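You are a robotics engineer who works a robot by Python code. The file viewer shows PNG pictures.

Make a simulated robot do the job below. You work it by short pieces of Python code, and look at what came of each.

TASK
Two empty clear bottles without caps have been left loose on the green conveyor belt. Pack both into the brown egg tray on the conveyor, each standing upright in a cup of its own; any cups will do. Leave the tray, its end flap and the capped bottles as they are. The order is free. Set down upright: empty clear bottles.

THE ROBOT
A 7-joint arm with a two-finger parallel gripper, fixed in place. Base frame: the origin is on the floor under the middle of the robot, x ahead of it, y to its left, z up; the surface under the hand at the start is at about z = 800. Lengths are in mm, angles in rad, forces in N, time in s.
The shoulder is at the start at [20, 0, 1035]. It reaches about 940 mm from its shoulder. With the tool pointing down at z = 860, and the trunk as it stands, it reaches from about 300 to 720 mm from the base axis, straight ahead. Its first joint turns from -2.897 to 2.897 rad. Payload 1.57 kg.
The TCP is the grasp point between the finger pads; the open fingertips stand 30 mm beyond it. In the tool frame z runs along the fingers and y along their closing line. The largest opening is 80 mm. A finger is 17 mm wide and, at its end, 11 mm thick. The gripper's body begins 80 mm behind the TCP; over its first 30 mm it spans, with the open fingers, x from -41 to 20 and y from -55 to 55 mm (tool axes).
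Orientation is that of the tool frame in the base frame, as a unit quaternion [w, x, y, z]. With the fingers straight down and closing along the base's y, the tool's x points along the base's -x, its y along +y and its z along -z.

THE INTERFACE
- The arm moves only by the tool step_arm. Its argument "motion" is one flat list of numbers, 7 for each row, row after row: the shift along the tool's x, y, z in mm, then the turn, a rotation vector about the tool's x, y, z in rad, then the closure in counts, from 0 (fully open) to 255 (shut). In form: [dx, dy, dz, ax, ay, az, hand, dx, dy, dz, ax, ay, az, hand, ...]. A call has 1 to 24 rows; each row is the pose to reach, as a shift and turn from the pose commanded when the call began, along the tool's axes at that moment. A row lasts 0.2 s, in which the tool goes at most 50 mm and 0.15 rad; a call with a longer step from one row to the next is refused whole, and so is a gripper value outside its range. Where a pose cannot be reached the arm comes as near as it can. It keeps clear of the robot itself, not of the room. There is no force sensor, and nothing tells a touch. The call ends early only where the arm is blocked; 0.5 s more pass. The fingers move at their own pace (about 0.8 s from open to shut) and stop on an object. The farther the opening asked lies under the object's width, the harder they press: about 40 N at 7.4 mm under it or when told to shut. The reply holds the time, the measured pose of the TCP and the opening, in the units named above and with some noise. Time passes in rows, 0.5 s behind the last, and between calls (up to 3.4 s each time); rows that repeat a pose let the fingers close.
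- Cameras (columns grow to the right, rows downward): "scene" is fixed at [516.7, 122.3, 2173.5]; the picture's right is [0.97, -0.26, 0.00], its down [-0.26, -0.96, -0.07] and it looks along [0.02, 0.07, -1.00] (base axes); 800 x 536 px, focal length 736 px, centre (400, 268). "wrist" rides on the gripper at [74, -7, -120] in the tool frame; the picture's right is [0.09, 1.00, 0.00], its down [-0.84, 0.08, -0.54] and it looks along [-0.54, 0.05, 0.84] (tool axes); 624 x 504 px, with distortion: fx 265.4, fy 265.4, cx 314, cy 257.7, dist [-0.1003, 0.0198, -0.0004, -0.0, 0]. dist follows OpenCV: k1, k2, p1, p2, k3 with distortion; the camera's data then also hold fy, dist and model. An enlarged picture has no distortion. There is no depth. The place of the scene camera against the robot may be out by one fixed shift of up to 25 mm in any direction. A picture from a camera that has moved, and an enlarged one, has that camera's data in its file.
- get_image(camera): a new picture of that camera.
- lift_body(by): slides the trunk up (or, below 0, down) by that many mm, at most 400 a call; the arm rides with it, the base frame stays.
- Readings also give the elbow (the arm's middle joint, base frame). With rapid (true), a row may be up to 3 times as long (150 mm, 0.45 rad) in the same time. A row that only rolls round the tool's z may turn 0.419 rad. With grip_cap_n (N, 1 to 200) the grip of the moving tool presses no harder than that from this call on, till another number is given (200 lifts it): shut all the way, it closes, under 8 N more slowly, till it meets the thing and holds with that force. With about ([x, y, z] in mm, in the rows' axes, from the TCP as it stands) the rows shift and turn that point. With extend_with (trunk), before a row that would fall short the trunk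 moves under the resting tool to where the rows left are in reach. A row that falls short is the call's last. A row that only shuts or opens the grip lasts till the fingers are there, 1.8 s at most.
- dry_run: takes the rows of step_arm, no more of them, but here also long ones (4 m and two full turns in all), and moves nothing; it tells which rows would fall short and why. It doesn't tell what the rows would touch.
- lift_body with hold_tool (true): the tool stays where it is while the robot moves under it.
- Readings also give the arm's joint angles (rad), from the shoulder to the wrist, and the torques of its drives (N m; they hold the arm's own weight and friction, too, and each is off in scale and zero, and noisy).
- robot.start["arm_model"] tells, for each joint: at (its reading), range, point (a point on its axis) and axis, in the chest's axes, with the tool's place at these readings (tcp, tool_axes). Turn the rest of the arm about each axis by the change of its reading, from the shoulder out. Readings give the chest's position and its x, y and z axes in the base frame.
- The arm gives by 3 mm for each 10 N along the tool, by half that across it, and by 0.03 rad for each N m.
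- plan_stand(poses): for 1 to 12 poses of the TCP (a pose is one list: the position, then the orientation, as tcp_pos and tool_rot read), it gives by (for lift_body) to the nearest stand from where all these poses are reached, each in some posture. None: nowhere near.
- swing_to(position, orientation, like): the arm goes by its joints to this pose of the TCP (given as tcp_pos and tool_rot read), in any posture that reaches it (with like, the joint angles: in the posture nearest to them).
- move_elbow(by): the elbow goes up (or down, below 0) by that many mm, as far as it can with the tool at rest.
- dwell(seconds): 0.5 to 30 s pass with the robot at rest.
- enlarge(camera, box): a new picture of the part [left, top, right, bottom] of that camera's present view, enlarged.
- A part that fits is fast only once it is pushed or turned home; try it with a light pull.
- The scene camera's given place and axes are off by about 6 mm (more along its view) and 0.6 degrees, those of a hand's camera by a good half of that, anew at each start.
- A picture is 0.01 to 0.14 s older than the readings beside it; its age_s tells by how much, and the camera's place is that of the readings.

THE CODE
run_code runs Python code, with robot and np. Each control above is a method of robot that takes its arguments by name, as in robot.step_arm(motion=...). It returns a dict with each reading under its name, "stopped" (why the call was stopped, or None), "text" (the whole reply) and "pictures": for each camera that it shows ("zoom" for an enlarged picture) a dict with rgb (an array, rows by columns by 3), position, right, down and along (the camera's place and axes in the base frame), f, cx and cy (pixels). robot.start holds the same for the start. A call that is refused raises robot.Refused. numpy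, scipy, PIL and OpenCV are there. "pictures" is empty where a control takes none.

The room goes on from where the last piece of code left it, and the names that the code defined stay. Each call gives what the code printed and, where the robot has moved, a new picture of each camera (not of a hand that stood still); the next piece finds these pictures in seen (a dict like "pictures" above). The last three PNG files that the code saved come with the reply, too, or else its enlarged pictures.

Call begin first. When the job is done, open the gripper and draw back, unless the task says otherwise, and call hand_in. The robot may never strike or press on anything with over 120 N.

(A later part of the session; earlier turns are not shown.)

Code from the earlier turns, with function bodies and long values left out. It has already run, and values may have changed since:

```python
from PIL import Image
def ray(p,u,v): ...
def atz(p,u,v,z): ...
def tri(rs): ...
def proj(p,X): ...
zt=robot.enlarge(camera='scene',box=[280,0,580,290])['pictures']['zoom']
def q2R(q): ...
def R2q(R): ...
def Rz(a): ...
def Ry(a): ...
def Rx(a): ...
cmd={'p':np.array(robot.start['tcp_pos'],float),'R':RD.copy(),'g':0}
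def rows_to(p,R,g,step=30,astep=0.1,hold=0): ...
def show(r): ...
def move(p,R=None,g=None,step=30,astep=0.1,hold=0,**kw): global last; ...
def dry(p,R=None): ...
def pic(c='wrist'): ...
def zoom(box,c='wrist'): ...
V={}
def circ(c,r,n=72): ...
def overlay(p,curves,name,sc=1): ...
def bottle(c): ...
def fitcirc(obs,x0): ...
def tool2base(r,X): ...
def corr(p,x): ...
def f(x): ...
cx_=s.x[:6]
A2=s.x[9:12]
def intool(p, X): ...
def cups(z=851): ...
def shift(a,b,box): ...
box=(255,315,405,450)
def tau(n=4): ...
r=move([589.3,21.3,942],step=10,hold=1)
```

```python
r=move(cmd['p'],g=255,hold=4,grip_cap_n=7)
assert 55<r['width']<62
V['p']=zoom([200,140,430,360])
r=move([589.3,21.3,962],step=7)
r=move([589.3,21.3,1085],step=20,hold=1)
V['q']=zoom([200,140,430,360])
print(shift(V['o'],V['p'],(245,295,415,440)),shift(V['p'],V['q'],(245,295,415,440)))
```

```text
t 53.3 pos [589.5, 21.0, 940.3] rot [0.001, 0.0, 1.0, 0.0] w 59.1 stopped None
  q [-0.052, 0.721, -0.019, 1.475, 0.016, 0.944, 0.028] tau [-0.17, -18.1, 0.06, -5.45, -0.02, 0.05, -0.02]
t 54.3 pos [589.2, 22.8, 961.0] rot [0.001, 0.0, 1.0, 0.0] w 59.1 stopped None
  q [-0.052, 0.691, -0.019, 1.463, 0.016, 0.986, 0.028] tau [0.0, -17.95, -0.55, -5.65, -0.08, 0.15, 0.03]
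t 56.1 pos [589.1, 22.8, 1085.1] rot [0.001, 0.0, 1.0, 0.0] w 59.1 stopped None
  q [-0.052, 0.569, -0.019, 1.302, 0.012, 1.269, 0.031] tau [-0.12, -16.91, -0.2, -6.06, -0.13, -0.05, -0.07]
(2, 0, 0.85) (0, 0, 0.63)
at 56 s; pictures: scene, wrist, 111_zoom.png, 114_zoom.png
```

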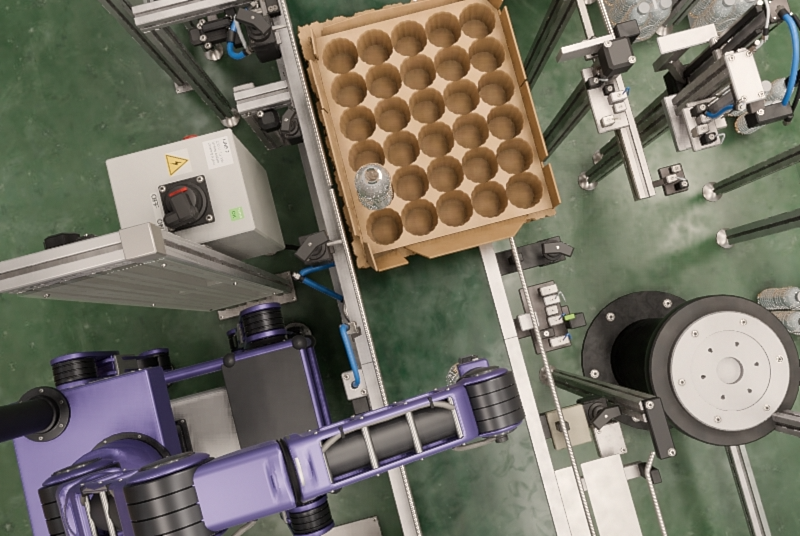

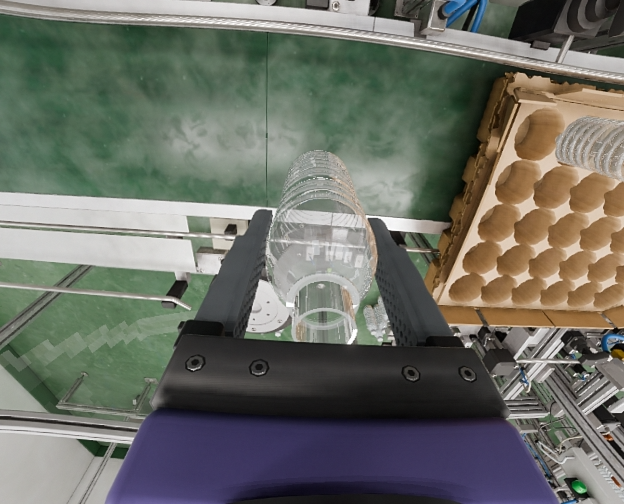

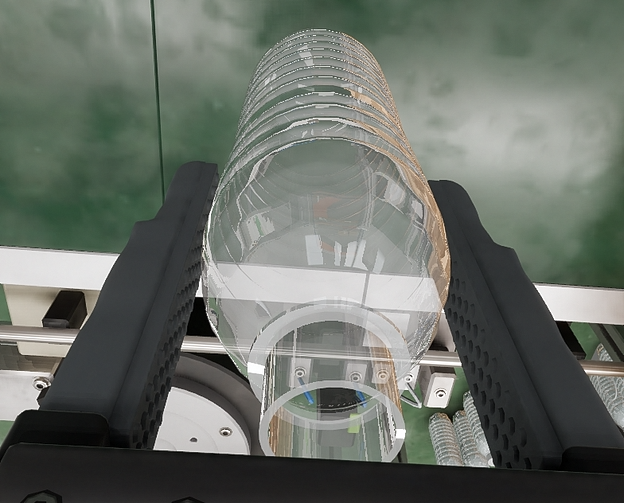

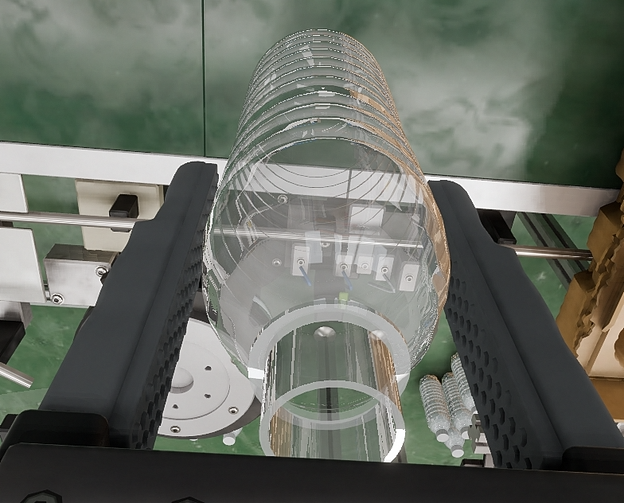

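```python
r=move([590,307.6,1085],step=20,hold=1)
r=move([590,307.6,1018],step=15,hold=1)
V['r']=zoom([250,85,390,200])
p=np.array(r['tcp_pos'])
overlay(corr(V['r'],cx_),cups()+[(circ(p+[0,0,-133],29),(255,0,255))],'o1.png',2)
```

```text
t 59.9 pos [589.9, 310.3, 1086.3] rot [0.001, 0.0, 1.0, 0.0] w 59.1 stopped None
  q [-0.485, 0.859, 0.031, 0.794, -0.024, 1.487, 0.506] tau [-0.01, -19.69, 0.4, -6.46, -0.08, 0.05, 0.02]
t 61.2 pos [591.4, 310.0, 1018.2] rot [0.001, 0.0, 1.0, 0.0] w 59.1 stopped None
  q [-0.482, 0.88, 0.03, 0.946, -0.024, 1.314, 0.506] tau [0.46, -20.8, -0.23, -6.41, -0.03, 0.07, 0.02]
at 61 s; pictures: scene, wrist, o1.png
```

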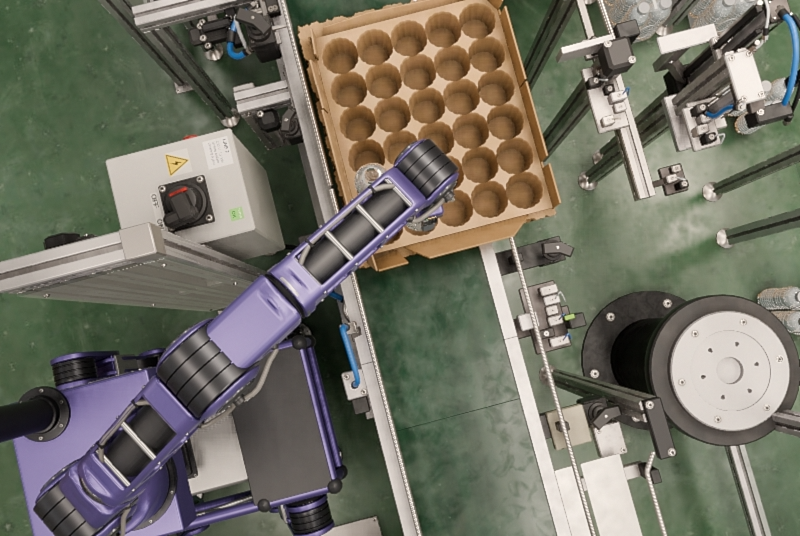

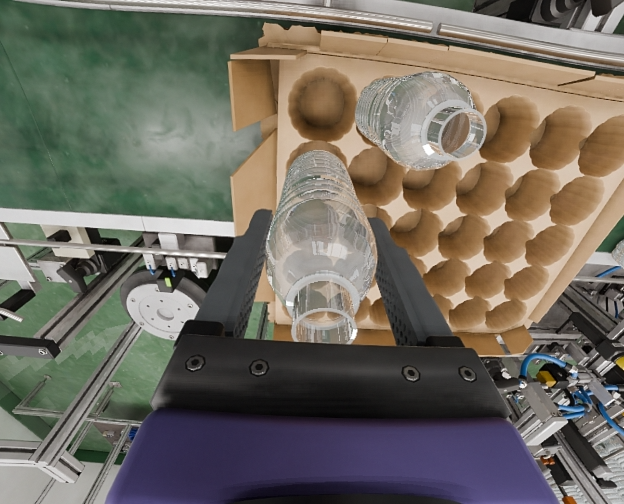

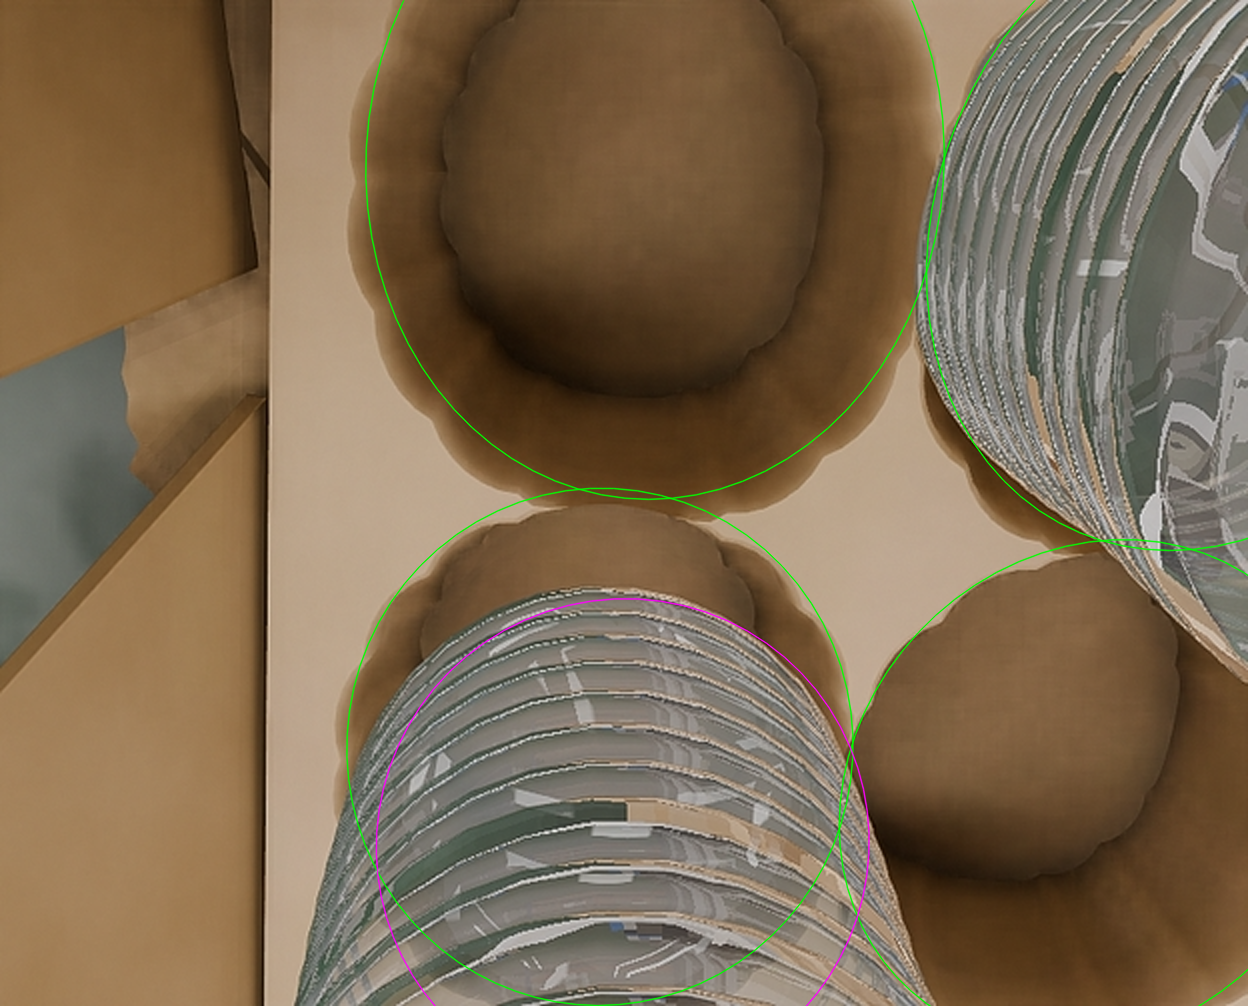

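```python
tx,ty=589.2,306.3
r=move([tx,ty,1000],step=8,hold=1)
V['s0']=zoom([200,120,430,360])
r=move([tx,ty,975],step=8,hold=1)
V['s1']=zoom([200,120,430,360]);print(shift(V['s0'],V['s1'],box))
r=move([tx,ty,960],step=4,hold=1)
V['s2']=zoom([200,120,430,360]);print(shift(V['s0'],V['s2'],box),tau())
```

```text
t 62.2 pos [589.1, 306.3, 1000.4] rot [0.001, 0.0, 1.0, 0.0] w 59.1 stopped None
  q [-0.478, 0.881, 0.03, 0.995, -0.024, 1.264, 0.504] tau [0.44, -20.21, 0.05, -6.14, -0.03, 0.06, -0.07]
t 63.3 pos [589.6, 307.9, 976.5] rot [0.001, 0.0, 1.0, 0.0] w 59.1 stopped None
  q [-0.48, 0.909, 0.03, 1.018, -0.024, 1.213, 0.506] tau [-0.3, -21.23, -0.23, -5.91, -0.02, -0.03, -0.09]
(0, 0, 0.76)
t 64.6 pos [588.8, 308.1, 961.0] rot [0.001, 0.0, 1.0, 0.0] w 59.1 stopped None
  q [-0.482, 0.922, 0.03, 1.033, -0.026, 1.185, 0.508] tau [0.19, -20.05, 0.53, -5.74, -0.08, -0.05, -0.06]
(1, -3, 0.63) [ -0.057 -20.713   0.318  -6.     -0.072   0.04   -0.022]
at 67 s; pictures: scene, wrist, 121_zoom.png, 123_zoom.png, 125_zoom.png
```

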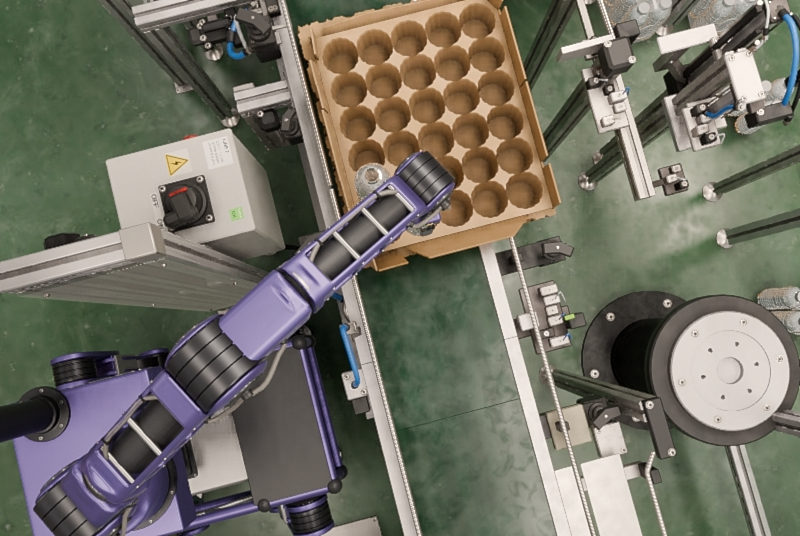

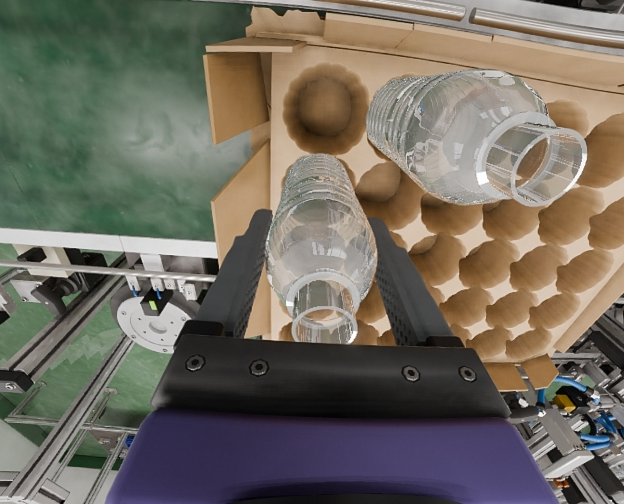

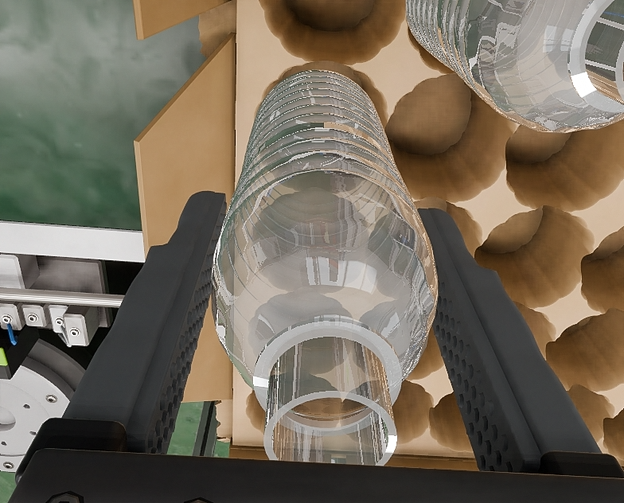

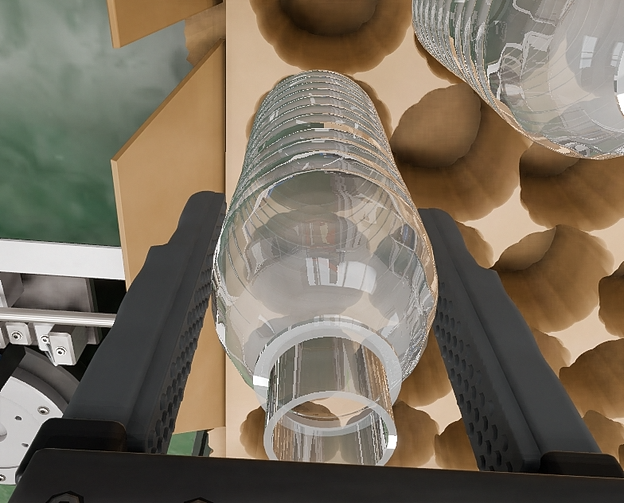

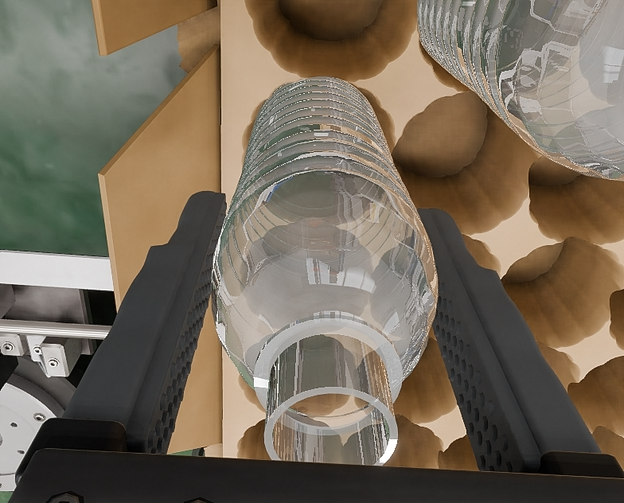

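```python
tx,ty=590.3,306.3
for z in [956,952,949,947]:
    r=move([tx,ty,z],step=3,hold=1)
    zz=zoom([200,120,430,360]);sh=shift(V['s0'],zz,box);t=tau(3);print(z,sh,t)
    if sh[1]>=3 or t[1]>-18.5: break
```

```text
t 67.3 pos [590.2, 306.4, 956.5] rot [0.001, 0.0, 1.0, 0.0] w 59.1 stopped None
  q [-0.48, 0.93, 0.028, 1.033, -0.026, 1.178, 0.506] tau [0.22, -20.38, 0.52, -6.28, -0.05, 0.08, -0.06]
956 (1, -3, 0.66) [ -0.31  -20.65    0.237  -5.98   -0.063   0.027  -0.077]
t 69.5 pos [590.5, 306.2, 952.0] rot [0.001, 0.0, 1.0, 0.0] w 59.1 stopped None
  q [-0.48, 0.934, 0.028, 1.035, -0.026, 1.171, 0.506] tau [0.11, -20.86, 0.0, -6.04, -0.06, -0.04, -0.04]
952 (1, -3, 0.68) [  0.14  -20.967   0.04   -6.123  -0.07    0.067  -0.03 ]
t 71.5 pos [591.0, 307.4, 949.9] rot [0.001, 0.0, 1.0, 0.0] w 59.1 stopped None
  q [-0.48, 0.937, 0.028, 1.038, -0.026, 1.164, 0.506] tau [0.15, -20.67, 0.61, -5.52, -0.07, -0.1, -0.12]
949 (1, -3, 0.7) [ -0.05  -20.693   0.21   -5.87   -0.11   -0.01   -0.07 ]
t 73.5 pos [590.3, 306.9, 947.1] rot [0.001, 0.0, 1.0, 0.0] w 59.1 stopped None
  q [-0.48, 0.939, 0.03, 1.04, -0.024, 1.161, 0.506] tau [0.32, -20.15, -0.05, -6.13, -0.16, 0.04, -0.09]
947 (1, -3, 0.71) [  0.173 -20.493   0.163  -5.37   -0.203   0.013  -0.04 ]
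at 75 s; pictures: scene, wrist, 137_zoom.png, 142_zoom.png, 147_zoom.png
```

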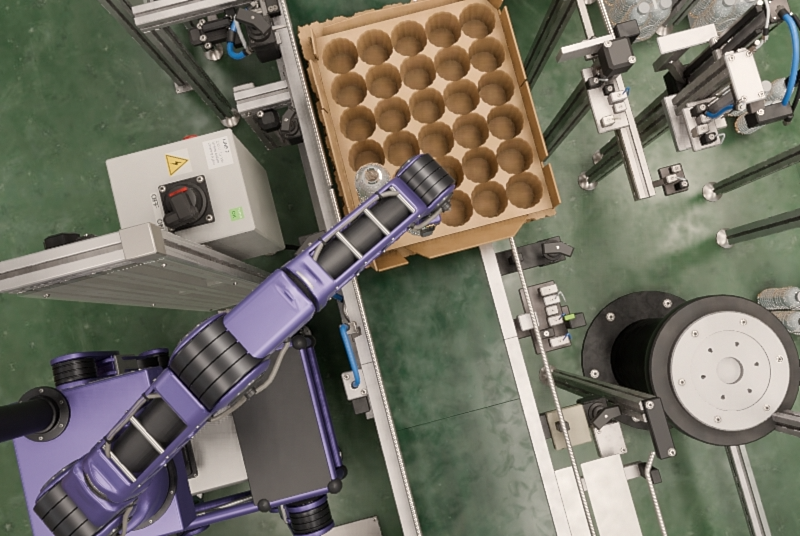

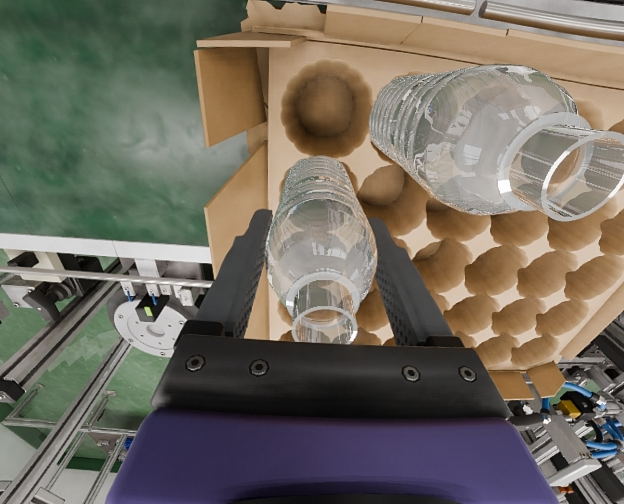

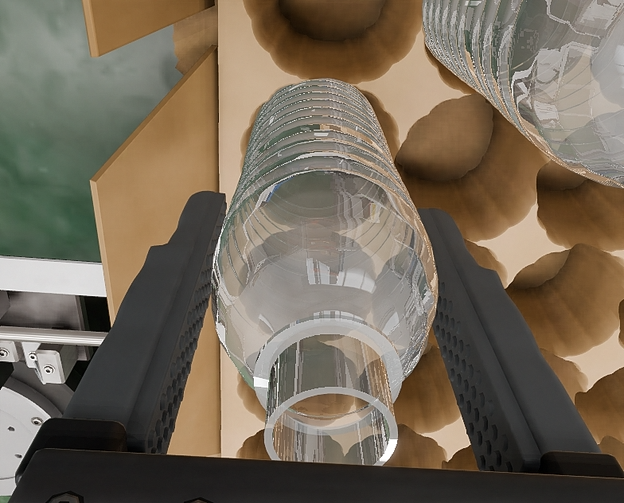

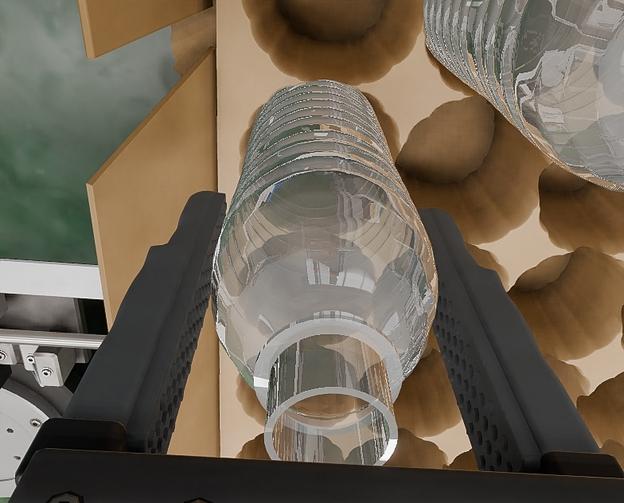

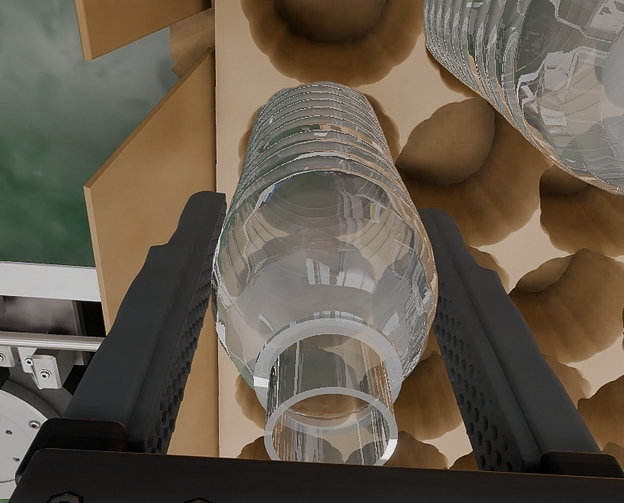

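```python
for z in [945.5,944,942.5]:
    r=move([tx,ty,z],step=3,hold=1)
    zz=zoom([200,120,430,360]);sh=shift(V['s0'],zz,box);t=tau(3);print(z,sh,t)
    if sh[1]>=1 or t[1]>-19.3: break
```

```text
t 75.5 pos [590.3, 306.9, 947.0] rot [0.001, 0.0, 1.0, 0.0] w 59.1 stopped None
  q [-0.48, 0.941, 0.03, 1.038, -0.024, 1.161, 0.506] tau [0.33, -18.42, -0.51, -4.62, -0.24, 0.08, 0.01]
945.5 (0, -3, 0.72) [  0.067 -18.33   -0.073  -4.897  -0.157   0.047  -0.013]
at 77 s; pictures: scene, wrist, 153_zoom.png
```

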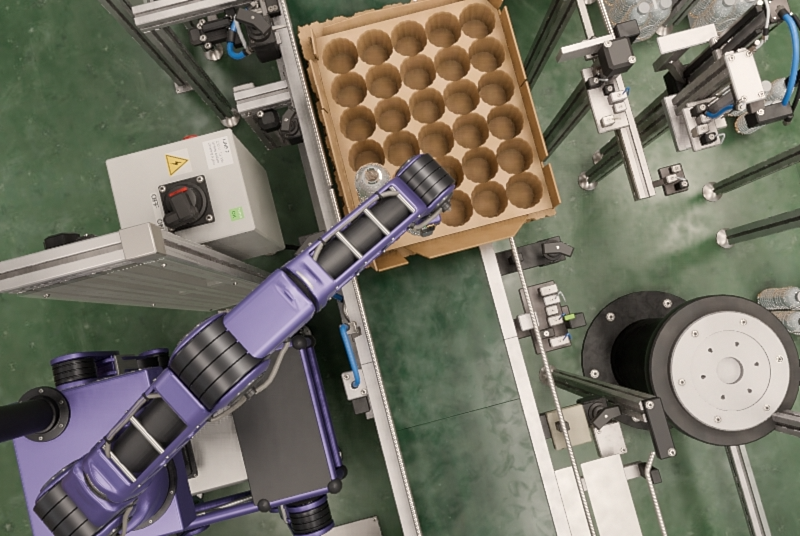

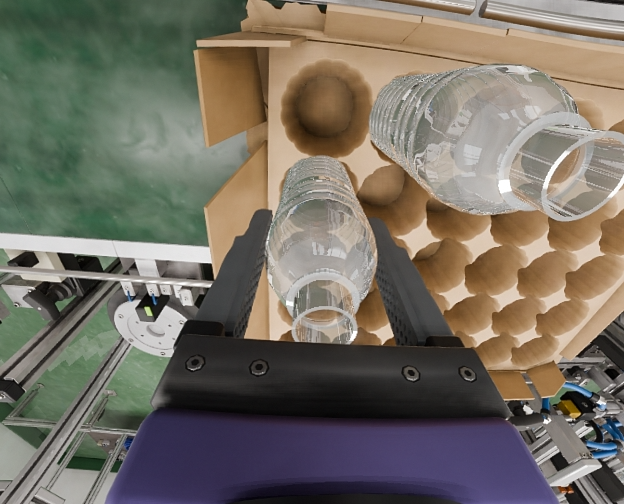

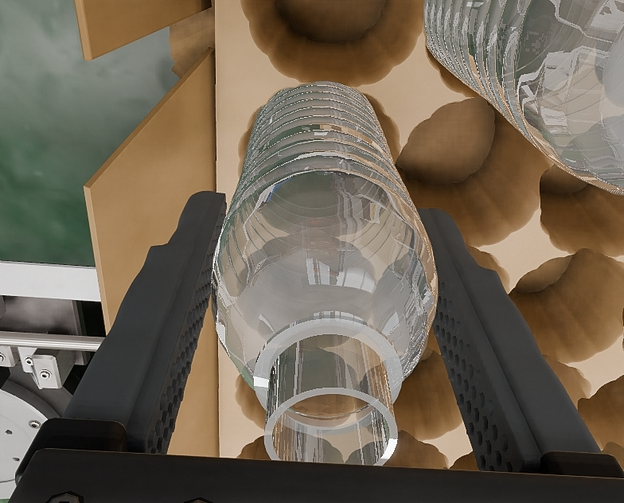

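```python
r=move([tx,ty,946.3],hold=1)
r=move(cmd['p'],g=0,hold=2)
assert r['width']>78
r=move([tx,ty,1000],step=12)
r=move([tx,ty,1085],step=25,hold=1)
V['t']=zoom([260,60,460,240])
```

```text
t 77.5 pos [590.3, 306.9, 947.0] rot [0.001, 0.0, 1.0, 0.0] w 59.1 stopped None
  q [-0.48, 0.941, 0.03, 1.038, -0.024, 1.162, 0.506] tau [-0.37, -19.71, 0.15, -5.33, -0.12, -0.04, -0.06]
t 78.5 pos [589.6, 307.2, 945.5] rot [0.001, 0.0, 1.0, 0.0] w 80.0 stopped None
  q [-0.48, 0.941, 0.03, 1.04, -0.024, 1.159, 0.506] tau [0.12, -20.81, 0.23, -6.11, -0.08, -0.03, -0.03]
t 79.9 pos [589.1, 307.5, 1001.3] rot [0.001, 0.0, 1.0, 0.0] w 80.0 stopped None
  q [-0.478, 0.885, 0.03, 0.986, -0.023, 1.269, 0.504] tau [0.08, -19.81, 0.26, -6.02, 0.0, 0.04, -0.03]
t 81.1 pos [591.7, 307.0, 1085.1] rot [0.001, 0.0, 1.0, 0.0] w 80.0 stopped None
  q [-0.48, 0.857, 0.03, 0.796, -0.023, 1.487, 0.501] tau [0.15, -19.76, -0.31, -6.28, -0.06, -0.01, -0.03]
at 81 s; pictures: scene, wrist, 162_zoom.png
```

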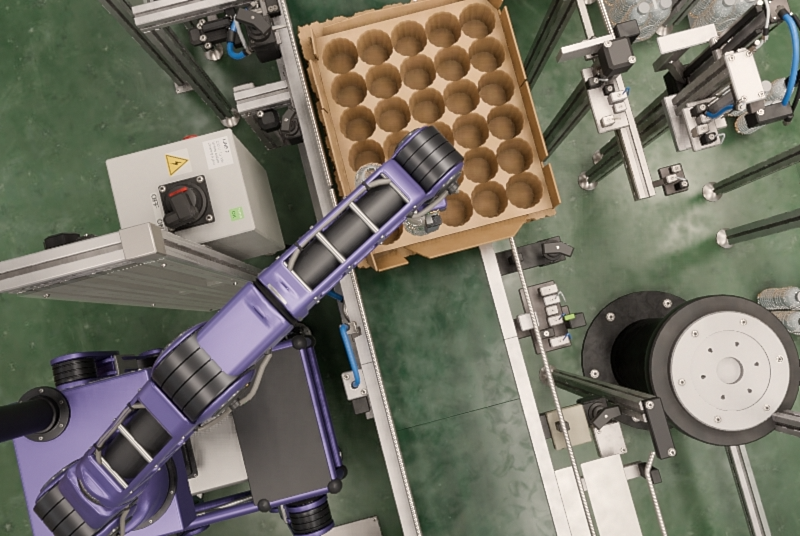

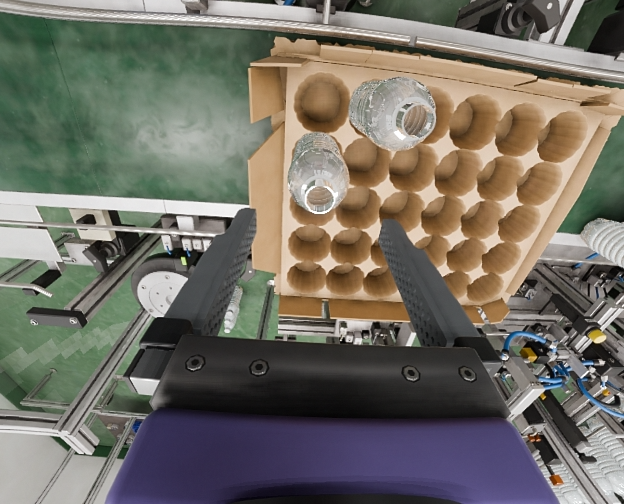

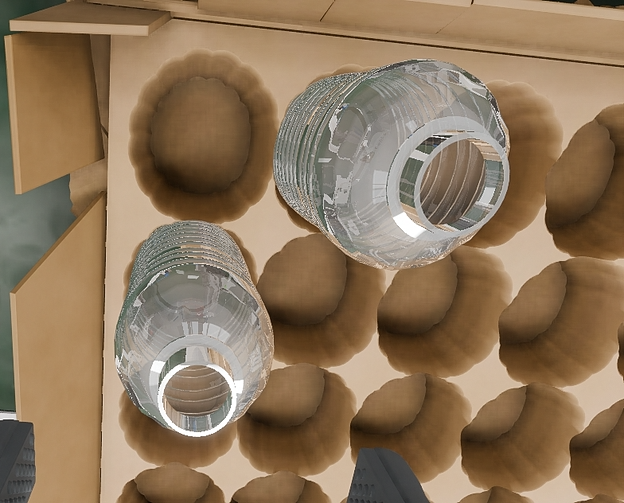

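```python
r=move([560,200,1110],step=25)
r=move([480,110,1120],step=25,hold=1)
robot.dwell(seconds=3)
V['u']=zoom([410,150,610,350])
Z=zoom([280,0,580,290],'scene')
Image.fromarray(np.hstack([zt['rgb'][:,130:670],Z['rgb'][:,130:670]])).save('o2.png')
print('tray shift px',shift(zt,Z,(420,60,600,300)),shift(zt,Z,(280,455,560,500)))
print(atz(corr(V['t'],cx_),197,401,1000),atz(corr(V['t'],cx_),462,185,1000))
overlay(corr(V['u'],cx_),[(circ([x,y,z],rr),c) for x,y in [(525,372.6),(590.3,307)] for z,rr,c in [(1000,12.5,(255,0,0)),(851,33,(0,255,0))]],'o1.png',1.5)
```

```text
t 82.6 pos [559.8, 201.1, 1109.2] rot [0.001, 0.0, 1.0, 0.001] w 80.0 stopped None
  q [-0.342, 0.574, 0.021, 1.223, -0.009, 1.342, 0.361] tau [0.18, -16.9, 0.17, -6.56, -0.18, 0.12, -0.08]
t 84.1 pos [478.8, 109.9, 1119.5] rot [0.001, 0.0, 1.0, 0.0] w 80.0 stopped None
  q [-0.239, 0.271, -0.005, 1.656, 0.003, 1.213, 0.234] tau [-0.52, -12.19, 0.07, -6.4, -0.17, 0.1, 0.01]
tray shift px (0, 0, 1.0) (0, 0, 1.0)
[ 591.85   308.572 1000.   ] [ 525.101  373.389 1000.   ]
at 87 s; pictures: scene, wrist, o2.png, o1.png
```

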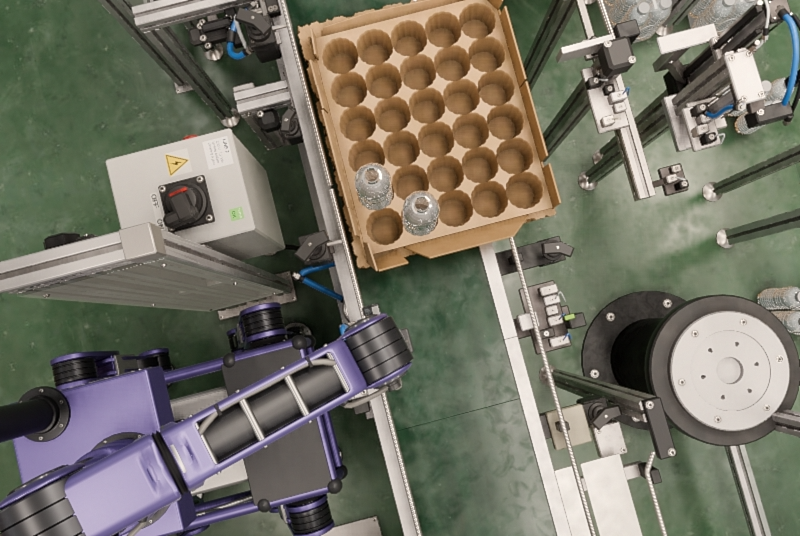

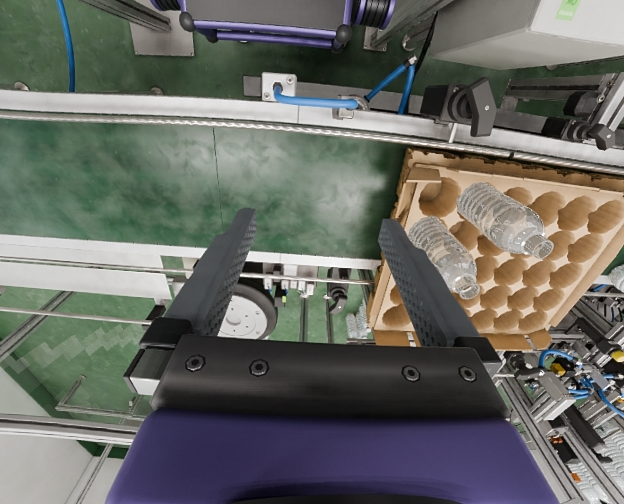

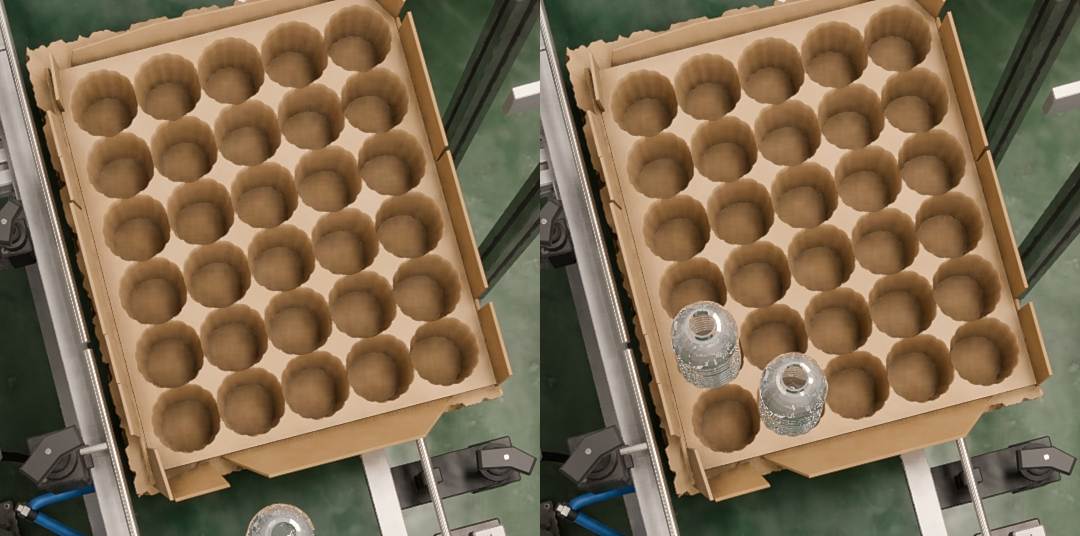

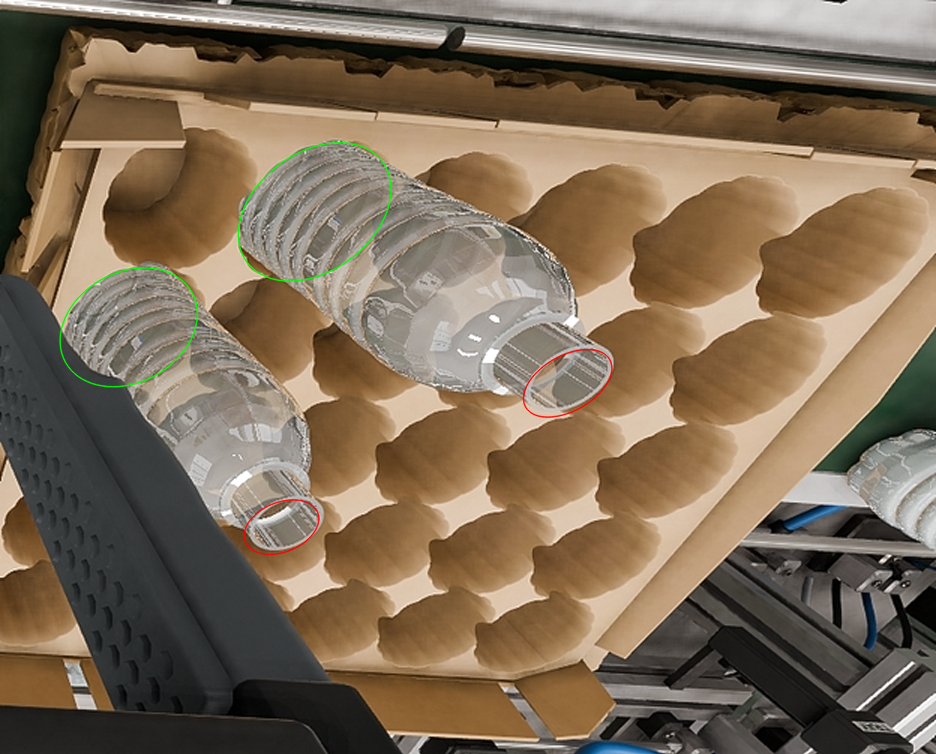

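Request:
hand_in()

```text
Handed in.
```

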